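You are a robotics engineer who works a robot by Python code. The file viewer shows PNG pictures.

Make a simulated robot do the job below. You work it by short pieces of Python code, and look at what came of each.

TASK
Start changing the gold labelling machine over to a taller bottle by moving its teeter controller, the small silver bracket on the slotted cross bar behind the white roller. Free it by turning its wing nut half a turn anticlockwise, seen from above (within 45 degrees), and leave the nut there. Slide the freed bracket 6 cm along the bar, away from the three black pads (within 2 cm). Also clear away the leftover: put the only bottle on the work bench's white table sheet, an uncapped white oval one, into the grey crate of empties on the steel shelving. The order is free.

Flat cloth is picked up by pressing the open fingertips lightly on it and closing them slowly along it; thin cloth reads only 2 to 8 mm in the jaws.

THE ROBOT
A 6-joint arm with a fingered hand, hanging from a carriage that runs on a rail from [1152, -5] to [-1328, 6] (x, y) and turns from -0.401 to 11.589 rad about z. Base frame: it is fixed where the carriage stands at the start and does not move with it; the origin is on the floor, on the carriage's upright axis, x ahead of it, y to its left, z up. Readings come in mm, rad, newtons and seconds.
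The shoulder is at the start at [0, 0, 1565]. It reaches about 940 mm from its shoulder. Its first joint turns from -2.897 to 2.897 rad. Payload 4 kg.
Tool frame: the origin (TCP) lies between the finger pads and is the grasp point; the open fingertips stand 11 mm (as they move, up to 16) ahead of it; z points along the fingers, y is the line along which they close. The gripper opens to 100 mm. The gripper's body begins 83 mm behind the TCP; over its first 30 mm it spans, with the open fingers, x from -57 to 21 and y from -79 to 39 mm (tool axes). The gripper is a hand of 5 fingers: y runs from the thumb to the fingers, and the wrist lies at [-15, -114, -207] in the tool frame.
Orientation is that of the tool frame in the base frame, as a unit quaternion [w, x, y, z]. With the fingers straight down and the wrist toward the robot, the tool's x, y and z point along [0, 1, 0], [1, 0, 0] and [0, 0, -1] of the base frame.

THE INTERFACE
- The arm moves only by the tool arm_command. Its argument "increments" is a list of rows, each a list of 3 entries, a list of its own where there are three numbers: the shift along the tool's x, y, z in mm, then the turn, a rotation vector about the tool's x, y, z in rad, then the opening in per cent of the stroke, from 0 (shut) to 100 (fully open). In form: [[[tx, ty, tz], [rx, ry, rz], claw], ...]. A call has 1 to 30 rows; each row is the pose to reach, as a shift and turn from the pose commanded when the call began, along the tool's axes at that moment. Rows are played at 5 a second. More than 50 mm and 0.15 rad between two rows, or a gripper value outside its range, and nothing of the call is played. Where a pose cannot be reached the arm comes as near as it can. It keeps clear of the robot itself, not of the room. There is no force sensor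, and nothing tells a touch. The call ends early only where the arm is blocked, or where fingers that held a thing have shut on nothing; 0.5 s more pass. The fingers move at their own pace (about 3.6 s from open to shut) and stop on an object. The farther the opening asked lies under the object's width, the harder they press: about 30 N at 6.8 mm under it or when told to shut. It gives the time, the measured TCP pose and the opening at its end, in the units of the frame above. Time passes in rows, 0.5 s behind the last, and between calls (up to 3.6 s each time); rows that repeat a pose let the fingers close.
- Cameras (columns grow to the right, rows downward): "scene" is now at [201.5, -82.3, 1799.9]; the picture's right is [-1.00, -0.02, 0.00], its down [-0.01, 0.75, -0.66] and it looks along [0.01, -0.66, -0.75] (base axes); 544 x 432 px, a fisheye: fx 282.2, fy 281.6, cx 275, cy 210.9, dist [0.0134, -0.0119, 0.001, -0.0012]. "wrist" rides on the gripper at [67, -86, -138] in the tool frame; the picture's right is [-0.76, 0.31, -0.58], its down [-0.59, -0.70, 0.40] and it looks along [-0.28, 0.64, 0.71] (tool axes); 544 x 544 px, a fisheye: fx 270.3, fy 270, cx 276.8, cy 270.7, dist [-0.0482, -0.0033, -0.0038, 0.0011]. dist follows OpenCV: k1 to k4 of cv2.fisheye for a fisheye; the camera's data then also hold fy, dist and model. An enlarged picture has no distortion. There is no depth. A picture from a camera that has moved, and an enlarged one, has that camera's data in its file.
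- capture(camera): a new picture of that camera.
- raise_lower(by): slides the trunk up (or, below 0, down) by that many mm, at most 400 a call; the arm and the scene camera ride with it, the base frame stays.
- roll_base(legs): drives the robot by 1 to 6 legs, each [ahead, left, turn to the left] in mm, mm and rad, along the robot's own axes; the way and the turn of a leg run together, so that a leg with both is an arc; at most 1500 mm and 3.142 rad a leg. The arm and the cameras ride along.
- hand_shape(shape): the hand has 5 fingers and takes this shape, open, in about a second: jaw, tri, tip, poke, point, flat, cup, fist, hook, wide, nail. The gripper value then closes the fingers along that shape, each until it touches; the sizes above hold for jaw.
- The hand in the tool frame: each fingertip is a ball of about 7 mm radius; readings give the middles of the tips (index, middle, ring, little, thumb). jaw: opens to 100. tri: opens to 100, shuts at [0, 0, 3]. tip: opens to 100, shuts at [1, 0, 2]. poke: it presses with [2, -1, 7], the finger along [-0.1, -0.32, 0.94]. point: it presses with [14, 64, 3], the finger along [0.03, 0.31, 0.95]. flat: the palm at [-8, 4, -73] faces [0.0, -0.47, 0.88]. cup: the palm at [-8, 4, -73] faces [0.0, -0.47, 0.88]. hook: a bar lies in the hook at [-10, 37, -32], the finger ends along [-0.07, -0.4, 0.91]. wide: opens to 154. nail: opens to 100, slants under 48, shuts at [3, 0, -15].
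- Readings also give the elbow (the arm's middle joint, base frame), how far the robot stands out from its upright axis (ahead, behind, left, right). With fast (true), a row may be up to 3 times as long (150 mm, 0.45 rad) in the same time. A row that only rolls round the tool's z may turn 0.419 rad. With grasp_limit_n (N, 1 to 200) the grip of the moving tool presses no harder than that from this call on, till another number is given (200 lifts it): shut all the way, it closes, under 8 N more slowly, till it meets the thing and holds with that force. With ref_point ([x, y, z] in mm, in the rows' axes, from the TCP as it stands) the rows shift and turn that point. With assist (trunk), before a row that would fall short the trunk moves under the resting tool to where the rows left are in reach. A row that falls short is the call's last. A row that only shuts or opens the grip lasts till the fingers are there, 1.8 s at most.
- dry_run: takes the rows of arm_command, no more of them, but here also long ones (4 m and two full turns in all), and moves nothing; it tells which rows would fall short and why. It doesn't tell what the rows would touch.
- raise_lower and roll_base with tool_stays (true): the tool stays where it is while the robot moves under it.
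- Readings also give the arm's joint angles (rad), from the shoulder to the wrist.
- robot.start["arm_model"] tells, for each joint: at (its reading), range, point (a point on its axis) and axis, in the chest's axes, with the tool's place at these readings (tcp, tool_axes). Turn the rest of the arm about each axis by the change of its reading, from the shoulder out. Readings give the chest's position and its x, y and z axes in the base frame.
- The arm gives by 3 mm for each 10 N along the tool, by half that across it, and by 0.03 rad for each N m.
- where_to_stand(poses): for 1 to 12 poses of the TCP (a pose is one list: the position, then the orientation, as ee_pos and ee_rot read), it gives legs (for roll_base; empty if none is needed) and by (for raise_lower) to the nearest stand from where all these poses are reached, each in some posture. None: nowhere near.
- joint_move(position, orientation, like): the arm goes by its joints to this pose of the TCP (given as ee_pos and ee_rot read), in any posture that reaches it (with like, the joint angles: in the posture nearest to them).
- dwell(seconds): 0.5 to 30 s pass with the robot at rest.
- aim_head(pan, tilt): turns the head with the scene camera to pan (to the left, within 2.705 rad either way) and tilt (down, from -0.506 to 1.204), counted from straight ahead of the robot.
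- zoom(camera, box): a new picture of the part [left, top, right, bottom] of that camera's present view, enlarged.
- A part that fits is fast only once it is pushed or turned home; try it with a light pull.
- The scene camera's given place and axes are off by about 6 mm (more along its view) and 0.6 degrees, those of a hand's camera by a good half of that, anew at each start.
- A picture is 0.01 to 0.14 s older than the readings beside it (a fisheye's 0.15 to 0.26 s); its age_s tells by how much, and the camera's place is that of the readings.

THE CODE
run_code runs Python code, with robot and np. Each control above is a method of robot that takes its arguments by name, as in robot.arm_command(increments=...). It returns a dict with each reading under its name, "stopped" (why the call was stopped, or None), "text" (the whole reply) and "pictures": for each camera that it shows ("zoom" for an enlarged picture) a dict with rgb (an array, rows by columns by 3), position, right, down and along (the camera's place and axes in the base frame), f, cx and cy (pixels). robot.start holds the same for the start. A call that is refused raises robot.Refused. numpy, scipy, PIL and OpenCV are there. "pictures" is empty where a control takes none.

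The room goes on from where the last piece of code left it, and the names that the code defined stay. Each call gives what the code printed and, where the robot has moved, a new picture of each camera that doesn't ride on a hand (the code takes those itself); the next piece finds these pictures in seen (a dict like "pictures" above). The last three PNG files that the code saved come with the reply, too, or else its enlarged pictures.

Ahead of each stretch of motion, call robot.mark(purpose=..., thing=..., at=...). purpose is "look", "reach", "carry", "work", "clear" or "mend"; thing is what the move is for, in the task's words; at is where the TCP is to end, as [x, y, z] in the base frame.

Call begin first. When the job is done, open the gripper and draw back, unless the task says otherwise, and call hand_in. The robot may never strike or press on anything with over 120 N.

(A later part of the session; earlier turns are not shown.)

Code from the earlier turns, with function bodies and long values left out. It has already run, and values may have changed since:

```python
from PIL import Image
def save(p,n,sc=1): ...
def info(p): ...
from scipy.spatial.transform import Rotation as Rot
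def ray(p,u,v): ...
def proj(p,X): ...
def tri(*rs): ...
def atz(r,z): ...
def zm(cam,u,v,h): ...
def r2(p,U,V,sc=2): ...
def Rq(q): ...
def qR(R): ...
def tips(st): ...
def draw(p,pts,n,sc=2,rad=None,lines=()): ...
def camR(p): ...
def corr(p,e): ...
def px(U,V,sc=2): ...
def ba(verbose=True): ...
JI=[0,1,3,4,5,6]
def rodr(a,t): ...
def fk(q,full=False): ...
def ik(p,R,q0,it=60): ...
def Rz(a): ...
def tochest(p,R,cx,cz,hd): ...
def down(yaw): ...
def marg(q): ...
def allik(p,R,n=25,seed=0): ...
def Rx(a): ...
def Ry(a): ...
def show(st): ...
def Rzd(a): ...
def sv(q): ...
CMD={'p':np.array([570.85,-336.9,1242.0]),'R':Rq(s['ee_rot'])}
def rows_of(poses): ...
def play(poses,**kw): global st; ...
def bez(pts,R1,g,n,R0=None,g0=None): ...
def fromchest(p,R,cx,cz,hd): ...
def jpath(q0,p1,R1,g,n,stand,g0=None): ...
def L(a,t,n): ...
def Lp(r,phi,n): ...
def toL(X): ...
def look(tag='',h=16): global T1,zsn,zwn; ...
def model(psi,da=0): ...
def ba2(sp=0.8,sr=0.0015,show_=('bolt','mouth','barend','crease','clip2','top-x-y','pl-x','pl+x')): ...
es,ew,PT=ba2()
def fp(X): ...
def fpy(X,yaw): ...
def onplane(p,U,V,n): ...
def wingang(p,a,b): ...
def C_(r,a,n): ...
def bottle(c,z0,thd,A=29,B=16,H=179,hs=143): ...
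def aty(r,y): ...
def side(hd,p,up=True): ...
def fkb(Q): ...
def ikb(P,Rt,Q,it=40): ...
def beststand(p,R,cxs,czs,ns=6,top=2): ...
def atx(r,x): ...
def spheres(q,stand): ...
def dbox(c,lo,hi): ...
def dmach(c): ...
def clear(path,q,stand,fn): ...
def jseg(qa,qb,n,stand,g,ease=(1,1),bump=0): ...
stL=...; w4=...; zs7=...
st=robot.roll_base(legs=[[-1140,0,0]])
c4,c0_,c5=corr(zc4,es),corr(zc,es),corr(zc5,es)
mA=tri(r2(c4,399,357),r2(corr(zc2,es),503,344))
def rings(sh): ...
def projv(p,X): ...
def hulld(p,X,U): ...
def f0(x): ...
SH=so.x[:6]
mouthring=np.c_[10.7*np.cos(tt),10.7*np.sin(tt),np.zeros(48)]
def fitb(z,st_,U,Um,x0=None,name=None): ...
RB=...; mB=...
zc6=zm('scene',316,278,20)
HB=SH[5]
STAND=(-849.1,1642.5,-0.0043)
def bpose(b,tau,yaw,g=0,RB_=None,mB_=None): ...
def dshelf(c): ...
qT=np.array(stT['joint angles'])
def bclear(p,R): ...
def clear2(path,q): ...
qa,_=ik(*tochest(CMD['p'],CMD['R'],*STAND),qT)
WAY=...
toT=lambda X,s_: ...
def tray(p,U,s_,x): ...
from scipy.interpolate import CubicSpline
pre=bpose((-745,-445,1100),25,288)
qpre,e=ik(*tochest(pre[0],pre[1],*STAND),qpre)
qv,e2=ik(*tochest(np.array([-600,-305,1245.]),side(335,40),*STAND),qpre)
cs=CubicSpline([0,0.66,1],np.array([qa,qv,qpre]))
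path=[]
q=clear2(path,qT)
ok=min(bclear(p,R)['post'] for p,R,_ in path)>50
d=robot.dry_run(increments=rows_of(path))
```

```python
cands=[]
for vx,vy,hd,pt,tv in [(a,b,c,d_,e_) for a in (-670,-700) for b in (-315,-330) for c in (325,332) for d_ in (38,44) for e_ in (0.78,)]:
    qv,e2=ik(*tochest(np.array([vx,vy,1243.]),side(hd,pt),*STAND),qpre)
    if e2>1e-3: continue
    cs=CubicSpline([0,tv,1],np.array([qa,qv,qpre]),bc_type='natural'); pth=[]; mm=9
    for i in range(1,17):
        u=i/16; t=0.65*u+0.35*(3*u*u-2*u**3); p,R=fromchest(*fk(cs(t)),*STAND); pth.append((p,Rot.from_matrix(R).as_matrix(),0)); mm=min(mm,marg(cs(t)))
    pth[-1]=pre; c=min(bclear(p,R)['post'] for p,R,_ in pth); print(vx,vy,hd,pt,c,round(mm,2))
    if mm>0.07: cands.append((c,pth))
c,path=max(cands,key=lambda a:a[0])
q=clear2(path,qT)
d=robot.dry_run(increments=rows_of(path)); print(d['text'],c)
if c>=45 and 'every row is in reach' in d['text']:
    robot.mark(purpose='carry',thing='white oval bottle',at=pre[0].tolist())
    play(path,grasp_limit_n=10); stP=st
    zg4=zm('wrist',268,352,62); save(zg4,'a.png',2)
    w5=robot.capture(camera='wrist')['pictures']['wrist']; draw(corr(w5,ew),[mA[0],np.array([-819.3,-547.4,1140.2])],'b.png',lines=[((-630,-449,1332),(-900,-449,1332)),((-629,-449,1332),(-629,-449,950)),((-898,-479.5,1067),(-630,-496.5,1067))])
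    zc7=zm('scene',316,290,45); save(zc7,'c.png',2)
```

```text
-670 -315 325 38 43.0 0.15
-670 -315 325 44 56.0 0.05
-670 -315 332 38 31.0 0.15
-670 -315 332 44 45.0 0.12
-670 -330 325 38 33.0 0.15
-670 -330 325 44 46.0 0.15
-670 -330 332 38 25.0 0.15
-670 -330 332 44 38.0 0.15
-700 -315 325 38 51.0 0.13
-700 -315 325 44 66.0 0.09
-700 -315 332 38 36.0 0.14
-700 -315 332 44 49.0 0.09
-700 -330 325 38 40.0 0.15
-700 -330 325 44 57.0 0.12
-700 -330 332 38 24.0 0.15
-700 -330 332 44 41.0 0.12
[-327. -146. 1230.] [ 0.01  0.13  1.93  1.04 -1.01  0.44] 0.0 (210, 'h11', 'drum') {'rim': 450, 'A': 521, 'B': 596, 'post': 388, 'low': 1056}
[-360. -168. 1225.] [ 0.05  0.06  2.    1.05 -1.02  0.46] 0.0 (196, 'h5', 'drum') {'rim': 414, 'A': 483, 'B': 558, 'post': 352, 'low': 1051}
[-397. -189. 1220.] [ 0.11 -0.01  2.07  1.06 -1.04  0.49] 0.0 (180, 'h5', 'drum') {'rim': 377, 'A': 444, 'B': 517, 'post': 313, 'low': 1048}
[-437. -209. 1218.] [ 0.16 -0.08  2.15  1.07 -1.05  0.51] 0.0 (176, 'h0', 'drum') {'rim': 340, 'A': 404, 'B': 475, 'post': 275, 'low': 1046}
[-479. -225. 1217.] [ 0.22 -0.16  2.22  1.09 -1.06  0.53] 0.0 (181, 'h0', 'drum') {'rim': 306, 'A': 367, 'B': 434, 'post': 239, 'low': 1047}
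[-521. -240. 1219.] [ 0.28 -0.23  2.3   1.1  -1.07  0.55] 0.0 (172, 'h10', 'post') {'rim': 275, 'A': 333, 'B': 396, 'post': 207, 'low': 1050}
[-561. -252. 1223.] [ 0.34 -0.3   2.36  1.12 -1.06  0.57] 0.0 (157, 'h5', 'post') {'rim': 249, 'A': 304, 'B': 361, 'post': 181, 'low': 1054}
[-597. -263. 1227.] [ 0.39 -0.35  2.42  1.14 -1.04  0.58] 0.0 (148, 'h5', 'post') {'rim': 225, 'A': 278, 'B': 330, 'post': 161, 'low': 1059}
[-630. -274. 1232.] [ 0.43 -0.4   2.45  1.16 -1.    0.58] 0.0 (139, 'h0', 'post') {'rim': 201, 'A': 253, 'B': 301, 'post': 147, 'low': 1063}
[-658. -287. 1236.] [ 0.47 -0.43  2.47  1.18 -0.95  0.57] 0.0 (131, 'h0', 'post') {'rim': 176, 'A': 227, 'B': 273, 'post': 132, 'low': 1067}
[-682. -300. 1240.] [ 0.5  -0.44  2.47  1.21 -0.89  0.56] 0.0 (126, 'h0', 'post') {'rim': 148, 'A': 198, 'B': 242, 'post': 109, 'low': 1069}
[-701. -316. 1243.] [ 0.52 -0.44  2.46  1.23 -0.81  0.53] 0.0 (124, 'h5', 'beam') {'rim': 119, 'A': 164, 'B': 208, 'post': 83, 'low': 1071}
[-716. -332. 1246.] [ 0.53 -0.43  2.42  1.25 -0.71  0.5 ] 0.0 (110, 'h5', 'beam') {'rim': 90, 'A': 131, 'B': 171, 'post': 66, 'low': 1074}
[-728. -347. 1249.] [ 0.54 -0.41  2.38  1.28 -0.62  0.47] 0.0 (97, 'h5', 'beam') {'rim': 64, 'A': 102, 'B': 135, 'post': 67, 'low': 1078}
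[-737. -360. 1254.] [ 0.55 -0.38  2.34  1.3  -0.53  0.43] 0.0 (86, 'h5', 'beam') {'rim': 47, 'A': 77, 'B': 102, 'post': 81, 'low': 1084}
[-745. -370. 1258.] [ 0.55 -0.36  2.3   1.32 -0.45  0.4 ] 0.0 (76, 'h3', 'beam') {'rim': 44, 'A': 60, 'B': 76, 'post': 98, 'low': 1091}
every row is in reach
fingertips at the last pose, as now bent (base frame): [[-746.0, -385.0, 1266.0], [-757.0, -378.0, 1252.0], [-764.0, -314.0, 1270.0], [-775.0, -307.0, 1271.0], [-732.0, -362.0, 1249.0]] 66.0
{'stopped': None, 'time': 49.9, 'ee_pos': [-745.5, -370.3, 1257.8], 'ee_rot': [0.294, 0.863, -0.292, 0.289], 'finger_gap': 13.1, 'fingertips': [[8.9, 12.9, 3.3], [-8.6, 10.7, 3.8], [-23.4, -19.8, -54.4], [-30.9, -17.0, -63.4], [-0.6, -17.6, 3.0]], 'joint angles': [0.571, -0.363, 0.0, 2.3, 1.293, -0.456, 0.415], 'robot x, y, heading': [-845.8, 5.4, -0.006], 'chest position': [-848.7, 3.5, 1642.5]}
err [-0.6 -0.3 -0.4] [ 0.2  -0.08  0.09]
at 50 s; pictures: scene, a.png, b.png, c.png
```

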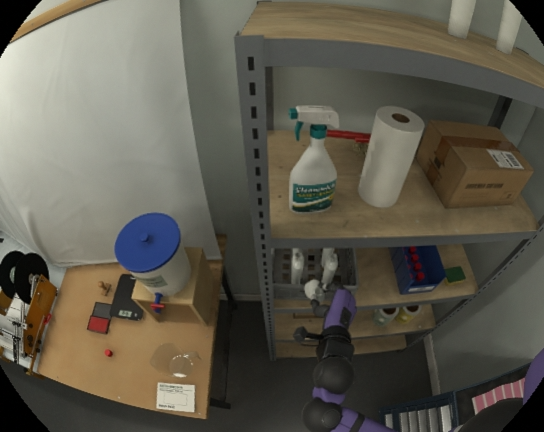

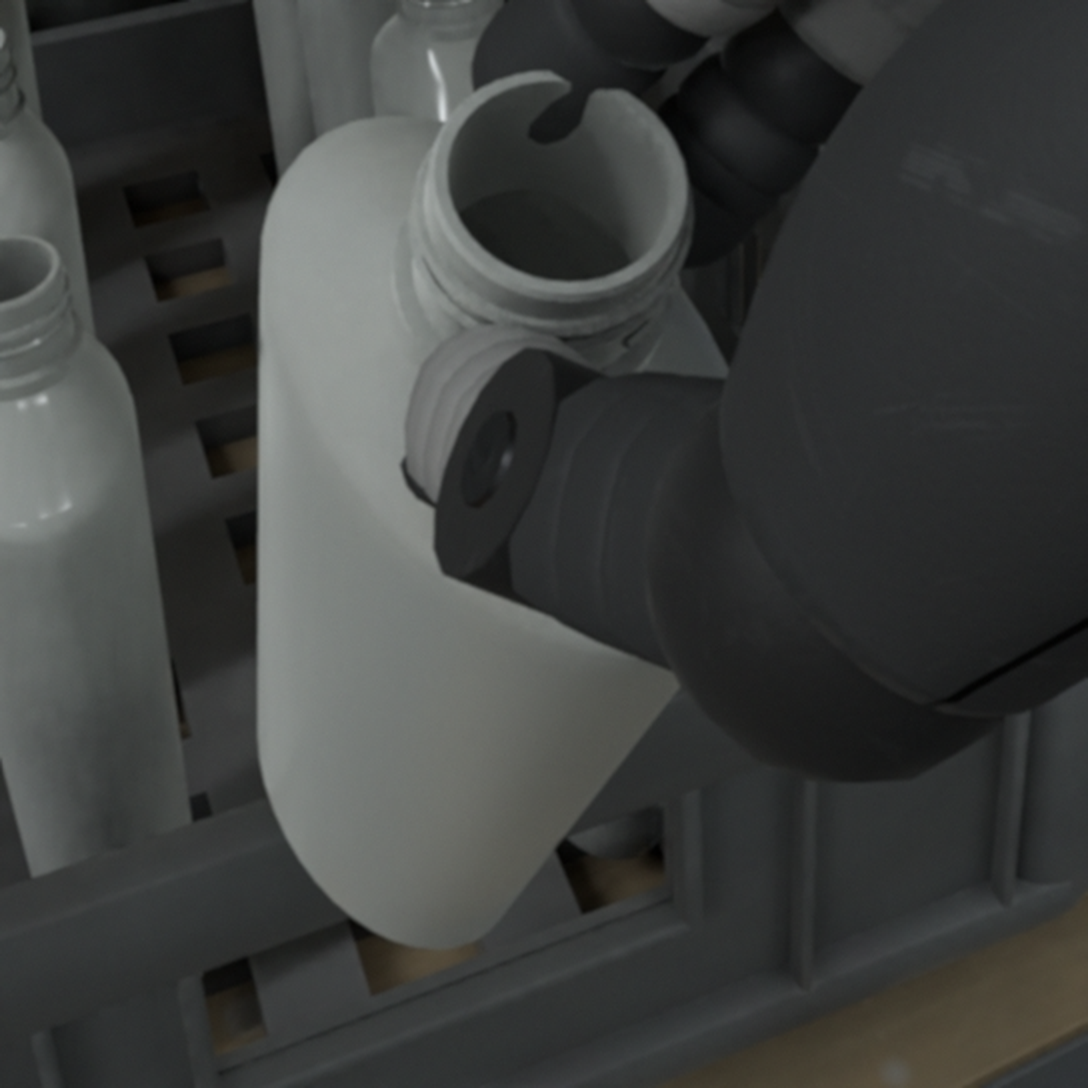

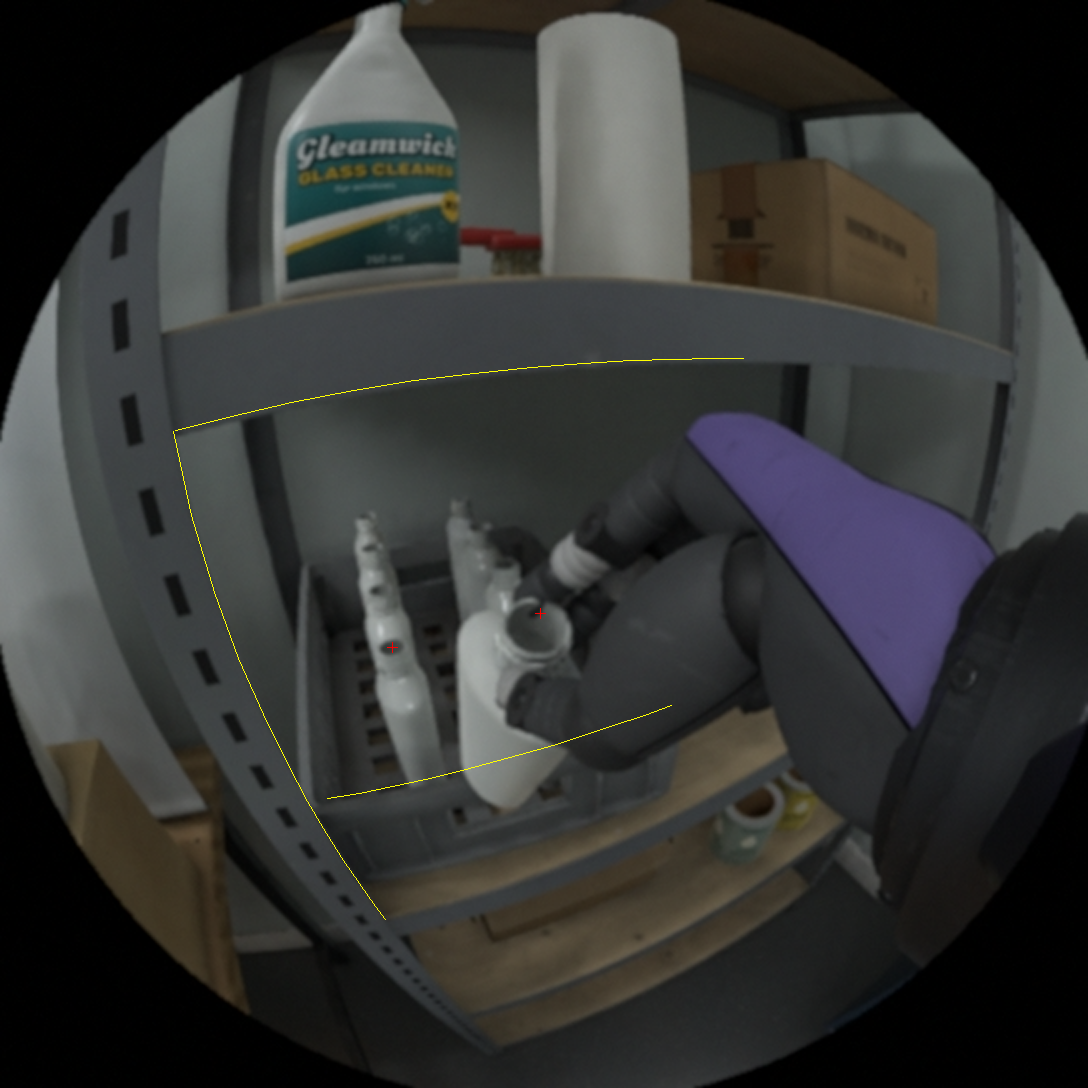

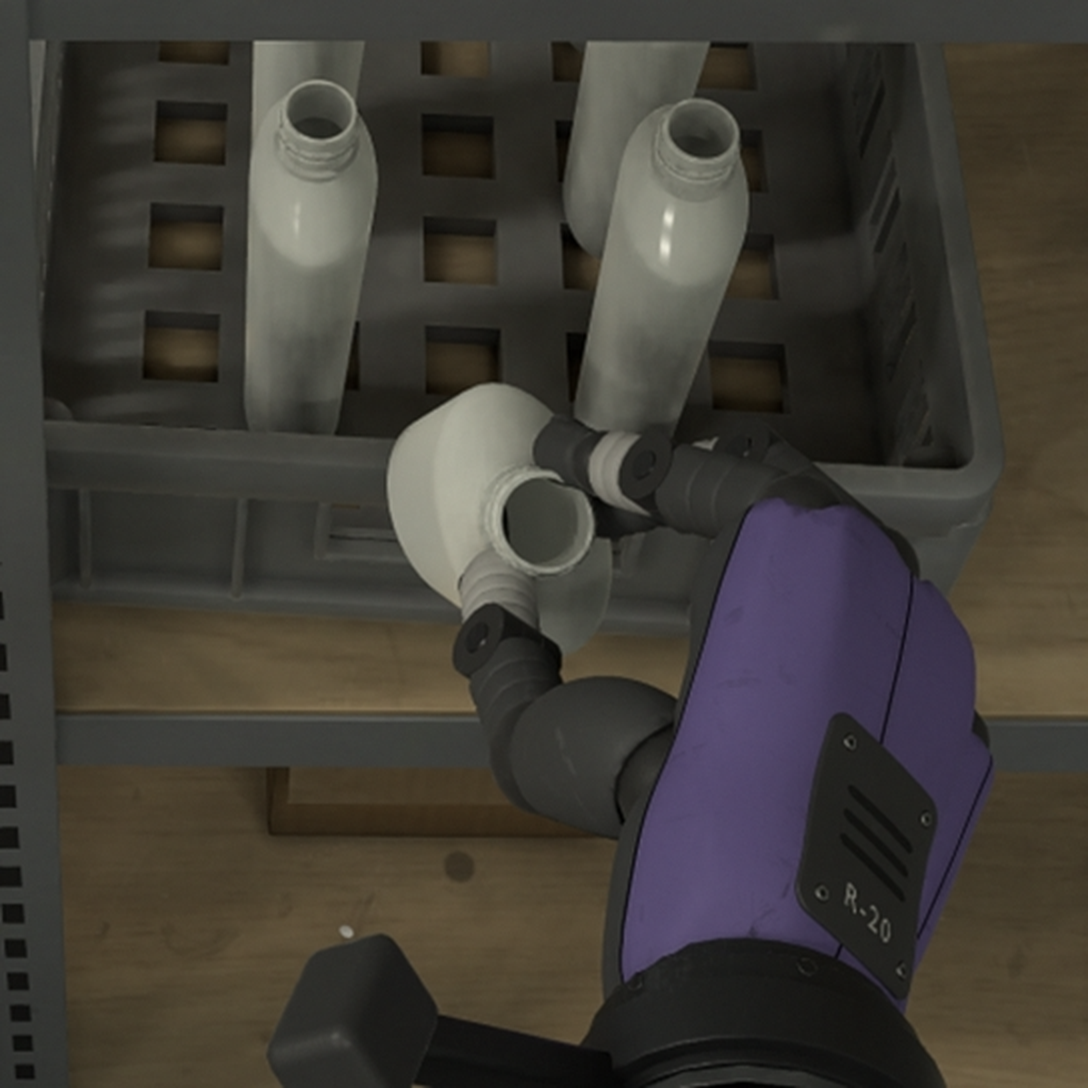

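```python
mB,RB,xB=fitb(zg4,stP,[(390,116),(330,131),(283,175),(260,260),(258,400),(257,600),(258,740),(290,845),(355,918),(435,950),(500,918),(570,830),(672,700),(720,365)],[(435,160),(475,92),(535,70),(645,108),(688,190),(652,262),(567,294),(482,262)],name='a.png')
def drawb(p,st_,name):
    W=lambda X:(mB+X@RB.T)@Rq(st_['ee_rot']).T+np.array(st_['ee_pos']); ln=[]
    for rg in list(rings(SH).reshape(4,48,3)[1:3])+[mouthring]: X=W(rg); ln+=[(X[i],X[(i+2)%48]) for i in range(0,48,2)]
    draw(p,[],name,lines=ln); ax=Rq(st_['ee_rot'])@RB[:,2]; print('base',W(np.array([0,0,-HB])).round(1),'mouth',W(np.zeros(3)).round(1),'tilt xy deg',np.degrees(ax[:2]).round(1))
drawb(corr(zc7,es),stP,'b.png')
print('mouth by stereo',tri(r2(corr(zc7,es),544,523),r2(corr(zg4,ew),561,181)))
WAY=[((-749,-464,1098),26,286),((-755,-487,1094),27,284),((-760,-508,1089),27,282),((-761.5,-526,1078),26,281),((-762,-535,1058),23,280),((-762,-539,1038),19.5,280),((-762,-539,1018),15.5,280),((-762,-537,1000),11.5,280),((-761.5,-533,985),7.5,280),((-761,-529,973),3.5,280),((-761,-526,965),0,280)]
path=[bpose(b,t,y) for b,t,y in WAY]
clear2(path,np.array(st['joint angles'])); print(robot.dry_run(increments=rows_of(path))['text'])
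```

```text
mouth(tool) [ 6.3 -1.2 -4.4] axis(tool) [ 0.456  0.017 -0.89 ] base dir fwd,left deg [12.9  1. ] yaw -30.3 res 0.7
base [-741.9 -449.2 1099.6] mouth [-741.9 -368.6 1264.6] tilt xy deg [-0.  25.1]
mouth by stereo (array([-740.6, -367.6, 1265.2]), [0.9, 0.9])
[-748. -385. 1256.] [ 0.61 -0.31  2.27  1.31 -0.46  0.38] 0.0 (65, 'h5', 'beam') {'rim': 34, 'A': 43, 'B': 59, 'post': 100, 'low': 1089}
[-753. -405. 1251.] [ 0.69 -0.28  2.2   1.22 -0.45  0.45] 0.0 (53, 'h5', 'beam') {'rim': 20, 'A': 27, 'B': 40, 'post': 104, 'low': 1084}
[-758. -426. 1246.] [ 0.77 -0.24  2.15  1.16 -0.47  0.49] 0.0 (46, 'h5', 'beam') {'rim': 12, 'A': 20, 'B': 26, 'post': 108, 'low': 1079}
[-760. -447. 1236.] [ 0.84 -0.19  2.08  1.1  -0.49  0.51] 0.0 (37, 'h10', 'beam') {'rim': 15, 'A': 20, 'B': 22, 'post': 109, 'low': 1069}
[-761. -464. 1220.] [ 0.9  -0.14  2.02  1.07 -0.55  0.52] 0.0 (41, 'h10', 'beam') {'rim': 14, 'A': 19, 'B': 22, 'post': 110, 'low': 1050}
[-762. -478. 1204.] [ 0.95 -0.1   1.96  1.04 -0.61  0.52] 0.0 (52, 'h14', 'beam') {'rim': 12, 'A': 18, 'B': 22, 'post': 111, 'low': 1031}
[-762. -490. 1188.] [ 1.   -0.05  1.9   1.02 -0.68  0.5 ] 0.0 (39, 'h17', 'beam') {'rim': 10, 'A': 18, 'B': 21, 'post': 112, 'low': 1012}
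[-763. -500. 1173.] [ 1.03 -0.01  1.85  1.   -0.75  0.48] 0.0 (24, 'h17', 'beam') {'rim': 7, 'A': 17, 'B': 21, 'post': 114, 'low': 996}
[-763. -508. 1160.] [ 1.06  0.04  1.8   1.01 -0.81  0.46] 0.0 (16, 'h17', 'beam') {'rim': 6, 'A': 17, 'B': 21, 'post': 115, 'low': 982}
[-764. -516. 1149.] [ 1.09  0.09  1.74  1.02 -0.88  0.42] 0.0 (15, 'h17', 'beam') {'rim': 7, 'A': 16, 'B': 20, 'post': 116, 'low': 972}
[-764. -524. 1142.] [ 1.11  0.14  1.69  1.03 -0.93  0.38] 0.0 (10, 'h4', 'B') {'rim': 10, 'A': 16, 'B': 20, 'post': 118, 'low': 965}
every row is in reach
fingertips at the last pose, as now bent (base frame): [[-768.0, -540.0, 1141.0], [-776.0, -527.0, 1132.0], [-777.0, -477.0, 1178.0], [-786.0, -470.0, 1181.0], [-749.0, -514.0, 1137.0]]
at 50 s; pictures: scene, a.png, b.png
```

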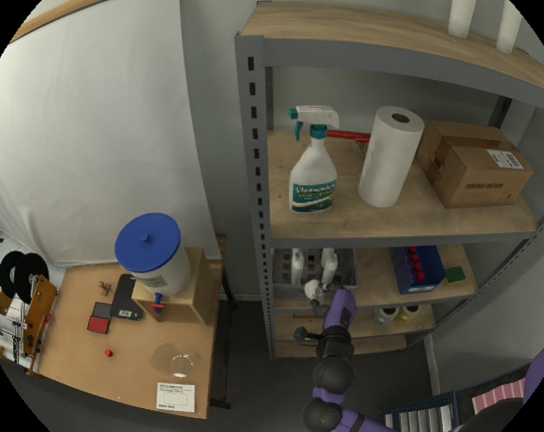

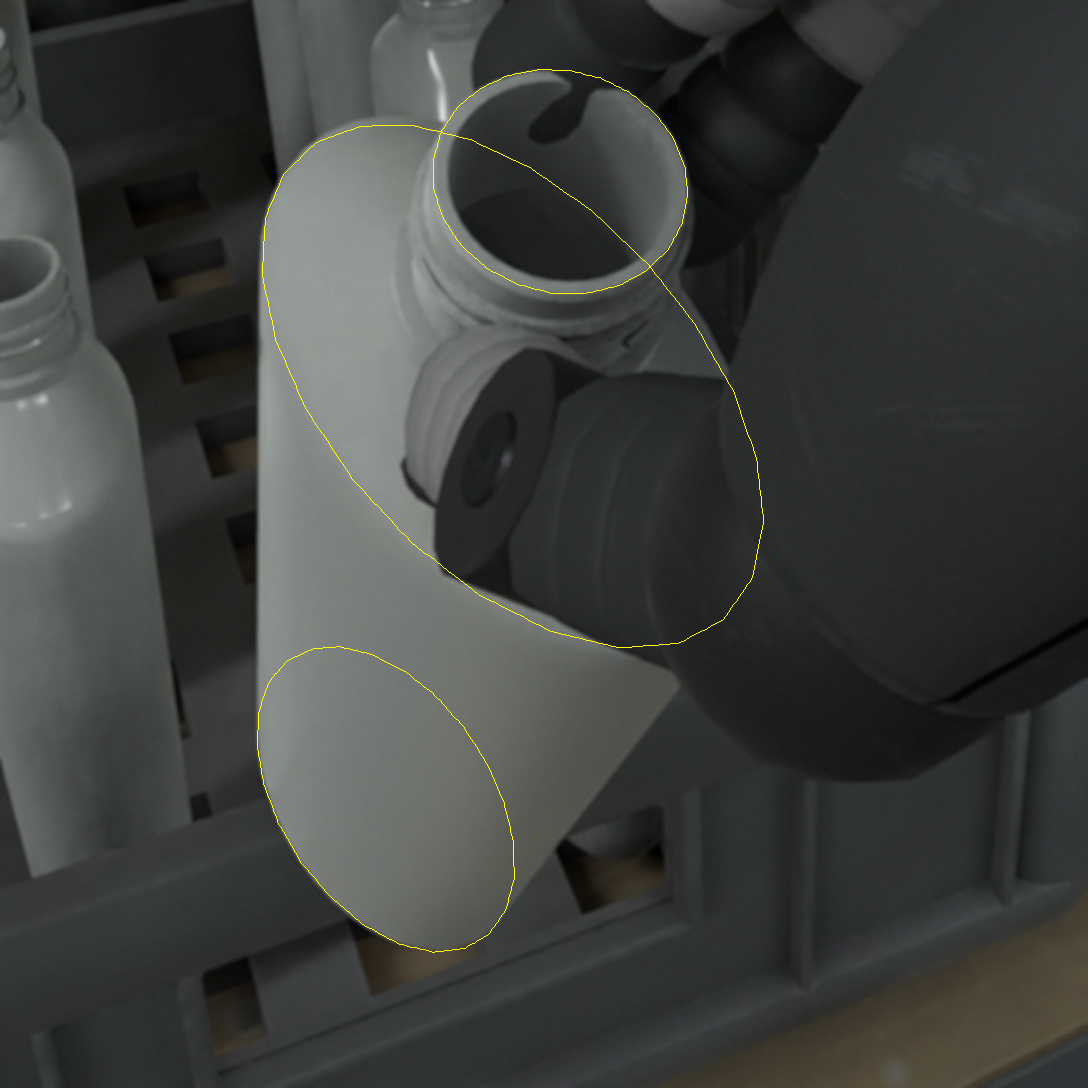

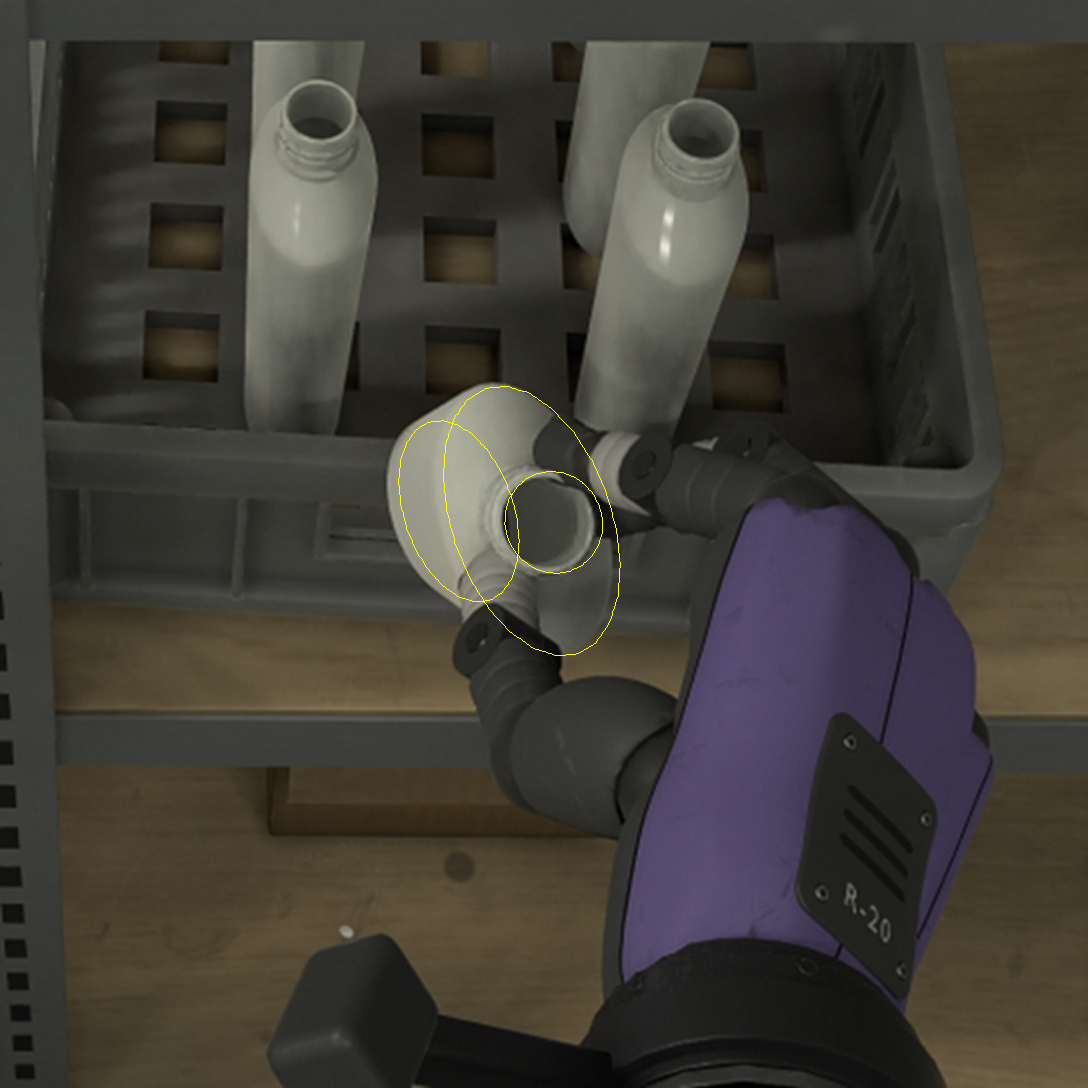

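```python
WAY=[((-749,-466,1099),26,286),((-756,-487,1096),27,284),((-762,-508,1091),27,282),((-764,-526,1079),26,281),((-764.5,-535,1058),23,280),((-764.5,-540,1038),19.5,280),((-764.5,-541,1018),15.5,280),((-764.5,-540,1000),11.5,280),((-764,-536,984),7.5,280),((-763.5,-531,972),3.5,280),((-763,-526,965),0,280)]
path=[bpose(b,t,y) for b,t,y in WAY]
robot.mark(purpose='carry',thing='white oval bottle',at=(path[-1][0]-[0,0,9]).tolist())
play(path); stQ=st
zg5=zm('wrist',268,352,62); save(zg5,'a.png',2)
w6=robot.capture(camera='wrist')['pictures']['wrist']; save(w6,'b.png',2)
zc8=zm('scene',316,275,36); drawb(corr(zc8,es),stQ,'c.png')
```

```text
{'stopped': None, 'time': 52.5, 'ee_pos': [-765.8, -523.5, 1140.5], 'ee_rot': [0.107, 0.881, -0.41, 0.209], 'finger_gap': 13.2, 'fingertips': [[8.9, 12.9, 3.3], [-8.6, 10.7, 3.8], [-23.4, -19.8, -54.4], [-30.9, -17.0, -63.4], [0.6, -17.9, 3.0]], 'joint angles': [1.117, 0.136, 0.0, 1.686, 1.016, -0.934, 0.393], 'robot x, y, heading': [-845.8, 5.4, -0.006], 'chest position': [-848.7, 3.5, 1642.5]}
err [ 0.5  0.6 -1.3] [-0.04  0.01  0.11]
base [-762.5 -525.6  963.7] mouth [-762.5 -525.4 1147.3] tilt xy deg [0. 0.]
at 52 s; pictures: scene, a.png, b.png, c.png
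```

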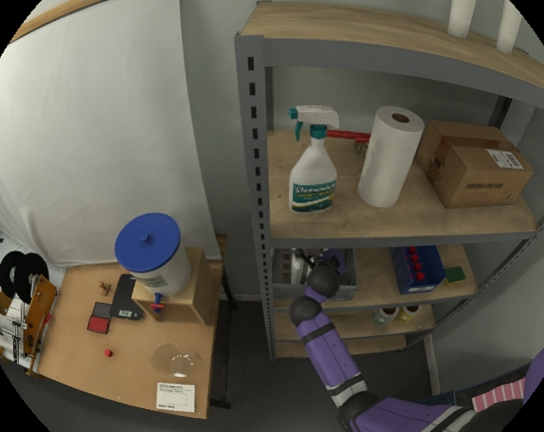

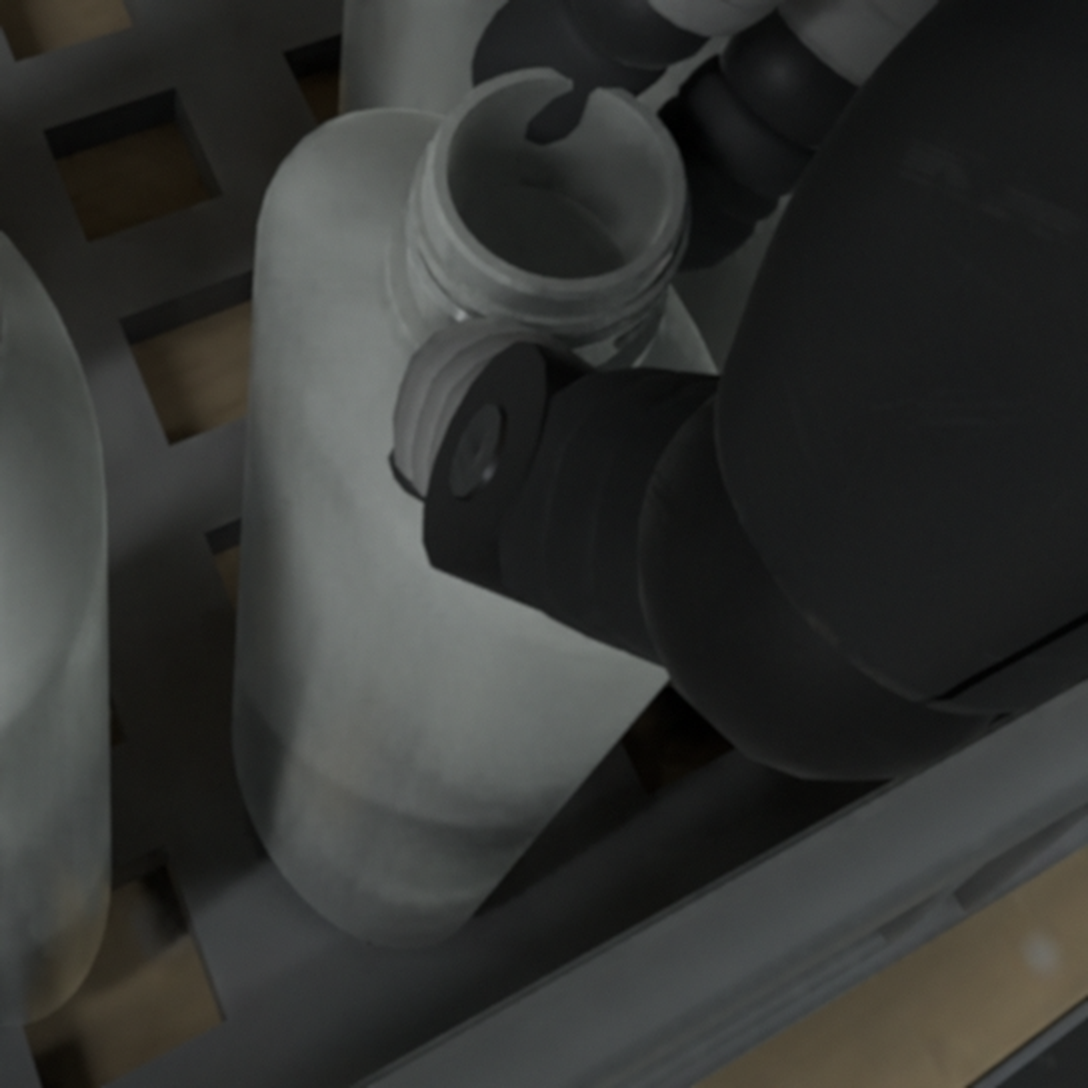

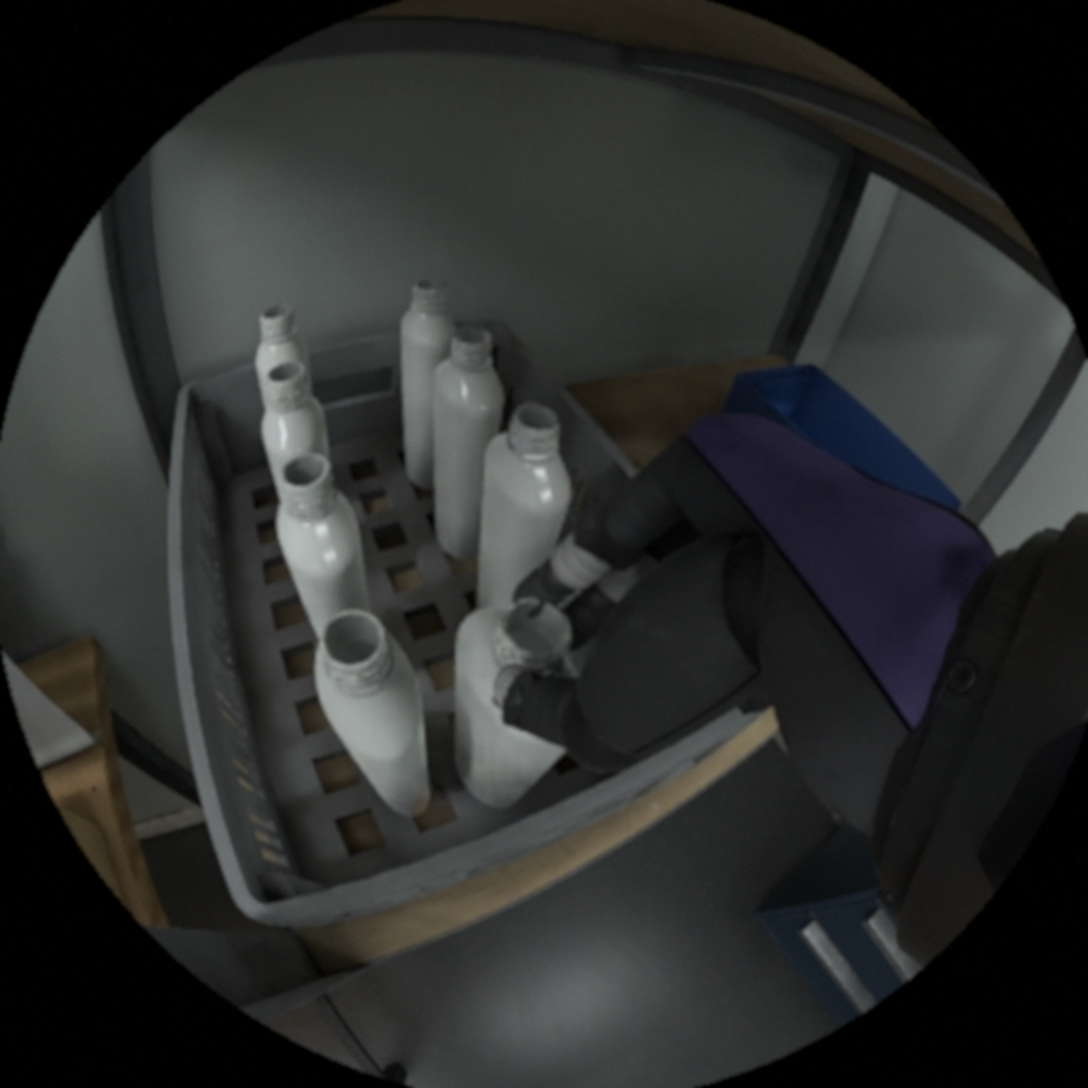

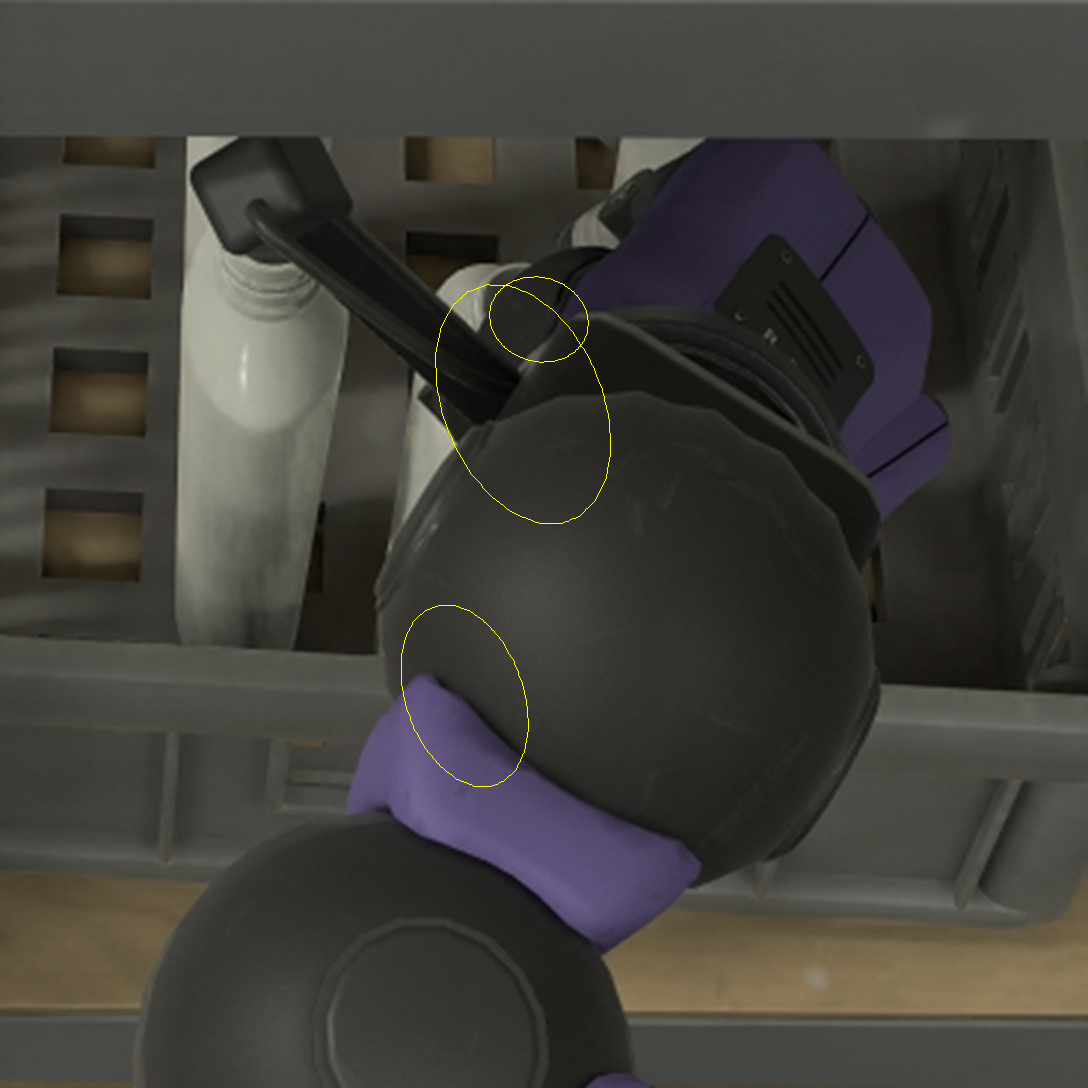

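```python
mB,RB,xB=fitb(zg5,stQ,[(390,108),(322,125),(275,175),(254,260),(247,420),(238,600),(232,735),(262,842),(328,918),(405,950),(472,918),(550,820),(655,697),(712,362)],[(433,158),(474,90),(535,67),(643,106),(686,190),(650,260),(565,292),(480,260)],name='a.png')
drawb(corr(zc8,es),stQ,'b.png')
print('A mouth',tri(r2(corr(w6,ew),353,636),r2(corr(w5,ew),392,648)),tri(r2(corr(w6,ew),353,636),r2(corr(w5,ew),392,648),r2(c4,399,357)))
print('floor hole corner',tri(r2(corr(zg5,ew),120,320),r2(corr(zg4,ew),195,423)),tri(r2(corr(zg5,ew),120,320),r2(corr(zg4,ew),195,423),r2(corr(zc6,es),423,330)))
print('shelf spot',tri(r2(corr(zg5,ew),1042,955),r2(corr(zg4,ew),896,1070)))
```

```text
mouth(tool) [ 8.6 -2.3 -4.2] axis(tool) [ 0.438  0.025 -0.899] base dir fwd,left deg [14.   1.4] yaw -32.0 res 0.56
base [-756.8 -528.3  964.6] mouth [-760.2 -526.4 1148.1] tilt xy deg [-1.1  0.6]
A mouth (array([-707.9, -550.4, 1141.7]), [0.3, 0.3]) (array([-708.2, -552.3, 1140.5]), [1.2, 0.2, 1.2])
floor hole corner (array([-737.7, -560.2, 1084.9]), [3.0, 3.0]) (array([-738.9, -554.9, 1087.7]), [5.9, 2.1, 6.1])
shelf spot (array([-845.2, -457.2,  949.9]), [0.9, 0.9])
at 52 s; pictures: a.png, b.png
```

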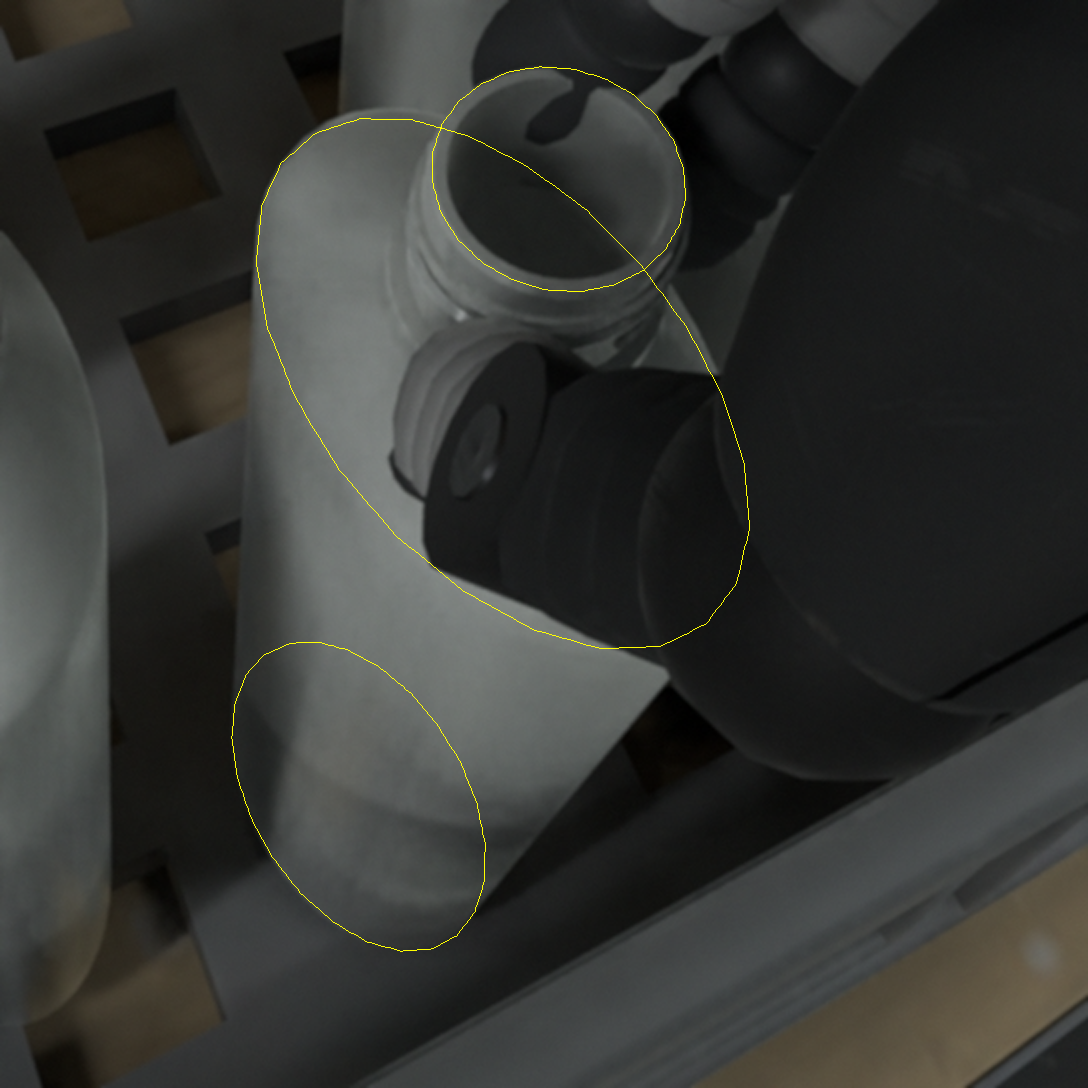

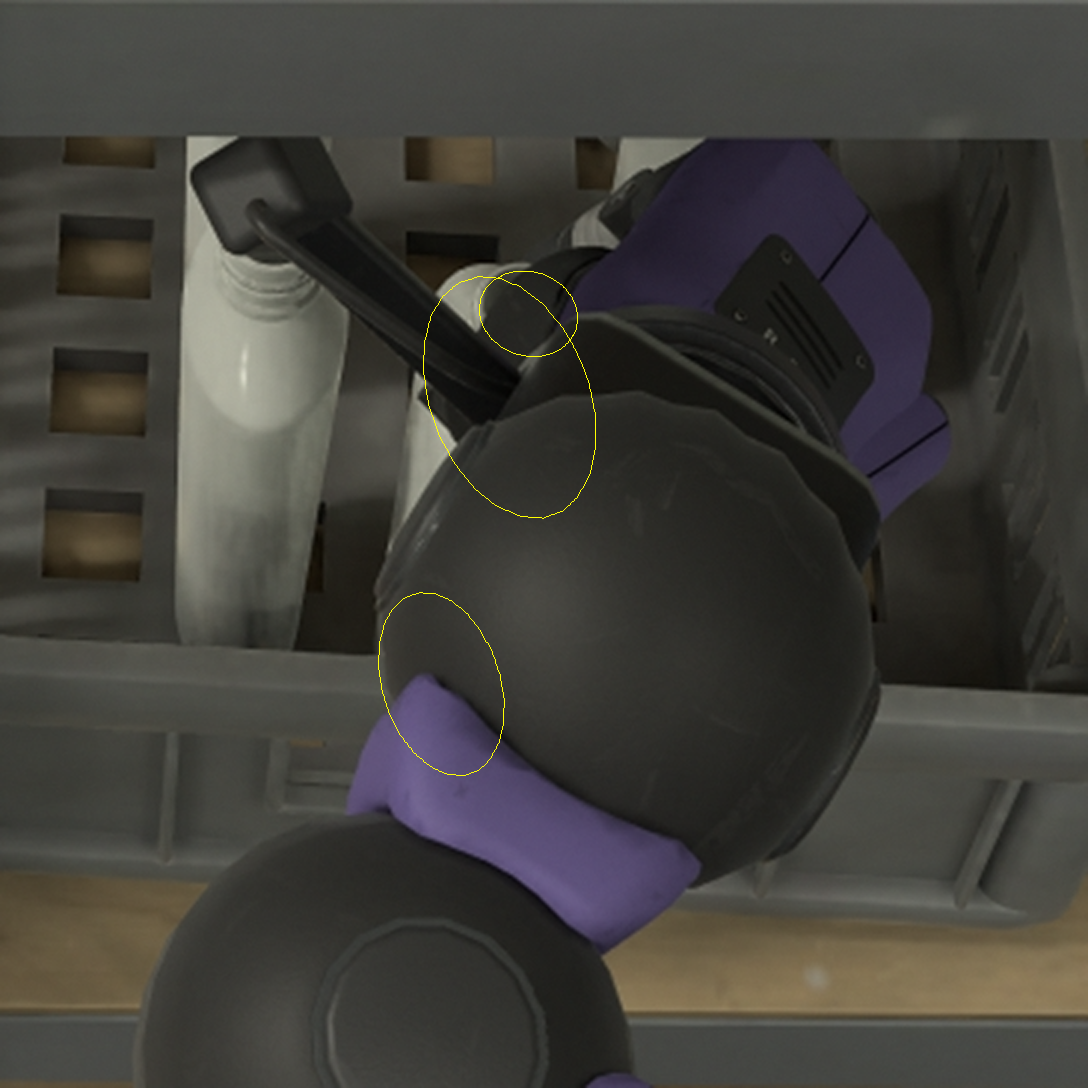

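```python
path=[bpose((-760,-526.5,961.5),0,278.5),bpose((-760.7,-526.3,958.5),0,278.5),bpose((-760.7,-526.3,957.3),0,278.5)]
robot.mark(purpose='carry',thing='white oval bottle',at=path[-1][0].tolist())
play(path)
zg6=zm('wrist',268,352,62); save(zg6,'a.png',2)
if not st['stopped']:
    robot.mark(purpose='clear',thing='white oval bottle',at=path[-1][0].tolist())
    play([(CMD['p'],CMD['R'],33)]); stR=st
    zg7=zm('wrist',268,352,62); im=zg7['rgb'].astype(float)/255; Image.fromarray((255*im**0.7).astype('uint8')).resize((1088,1088),Image.LANCZOS).save('b.png')
    w7=robot.capture(camera='wrist')['pictures']['wrist']; save(w7,'c.png',2)
```

```text
{'stopped': None, 'time': 53.4, 'ee_pos': [-766.7, -524.2, 1133.2], 'ee_rot': [0.107, 0.883, -0.411, 0.201], 'finger_gap': 13.2, 'fingertips': [[8.9, 12.9, 3.3], [-8.6, 10.7, 3.8], [-23.4, -19.8, -54.4], [-30.9, -17.0, -63.4], [0.6, -17.9, 3.0]], 'joint angles': [1.114, 0.141, 0.0, 1.656, 1.014, -0.916, 0.398], 'robot x, y, heading': [-845.8, 5.4, -0.006], 'chest position': [-848.7, 3.4, 1642.5]}
err [-0.3 -0.9 -0.2] [-0.2  -0.24 -0.06]
{'stopped': None, 'time': 54.9, 'ee_pos': [-765.4, -524.3, 1133.1], 'ee_rot': [0.107, 0.883, -0.411, 0.201], 'finger_gap': 32.5, 'fingertips': [[8.9, 24.3, 3.5], [-9.9, 23.5, 2.8], [-25.0, -16.7, -41.1], [-32.6, -16.5, -50.2], [0.1, -24.9, 2.8]], 'joint angles': [1.114, 0.14, 0.0, 1.655, 1.012, -0.916, 0.4], 'robot x, y, heading': [-845.8, 5.4, -0.006], 'chest position': [-848.7, 3.5, 1642.5]}
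err [ 1.  -1.  -0.3] [-0.2  -0.24 -0.06]
at 55 s; pictures: scene, a.png, b.png, c.png
```

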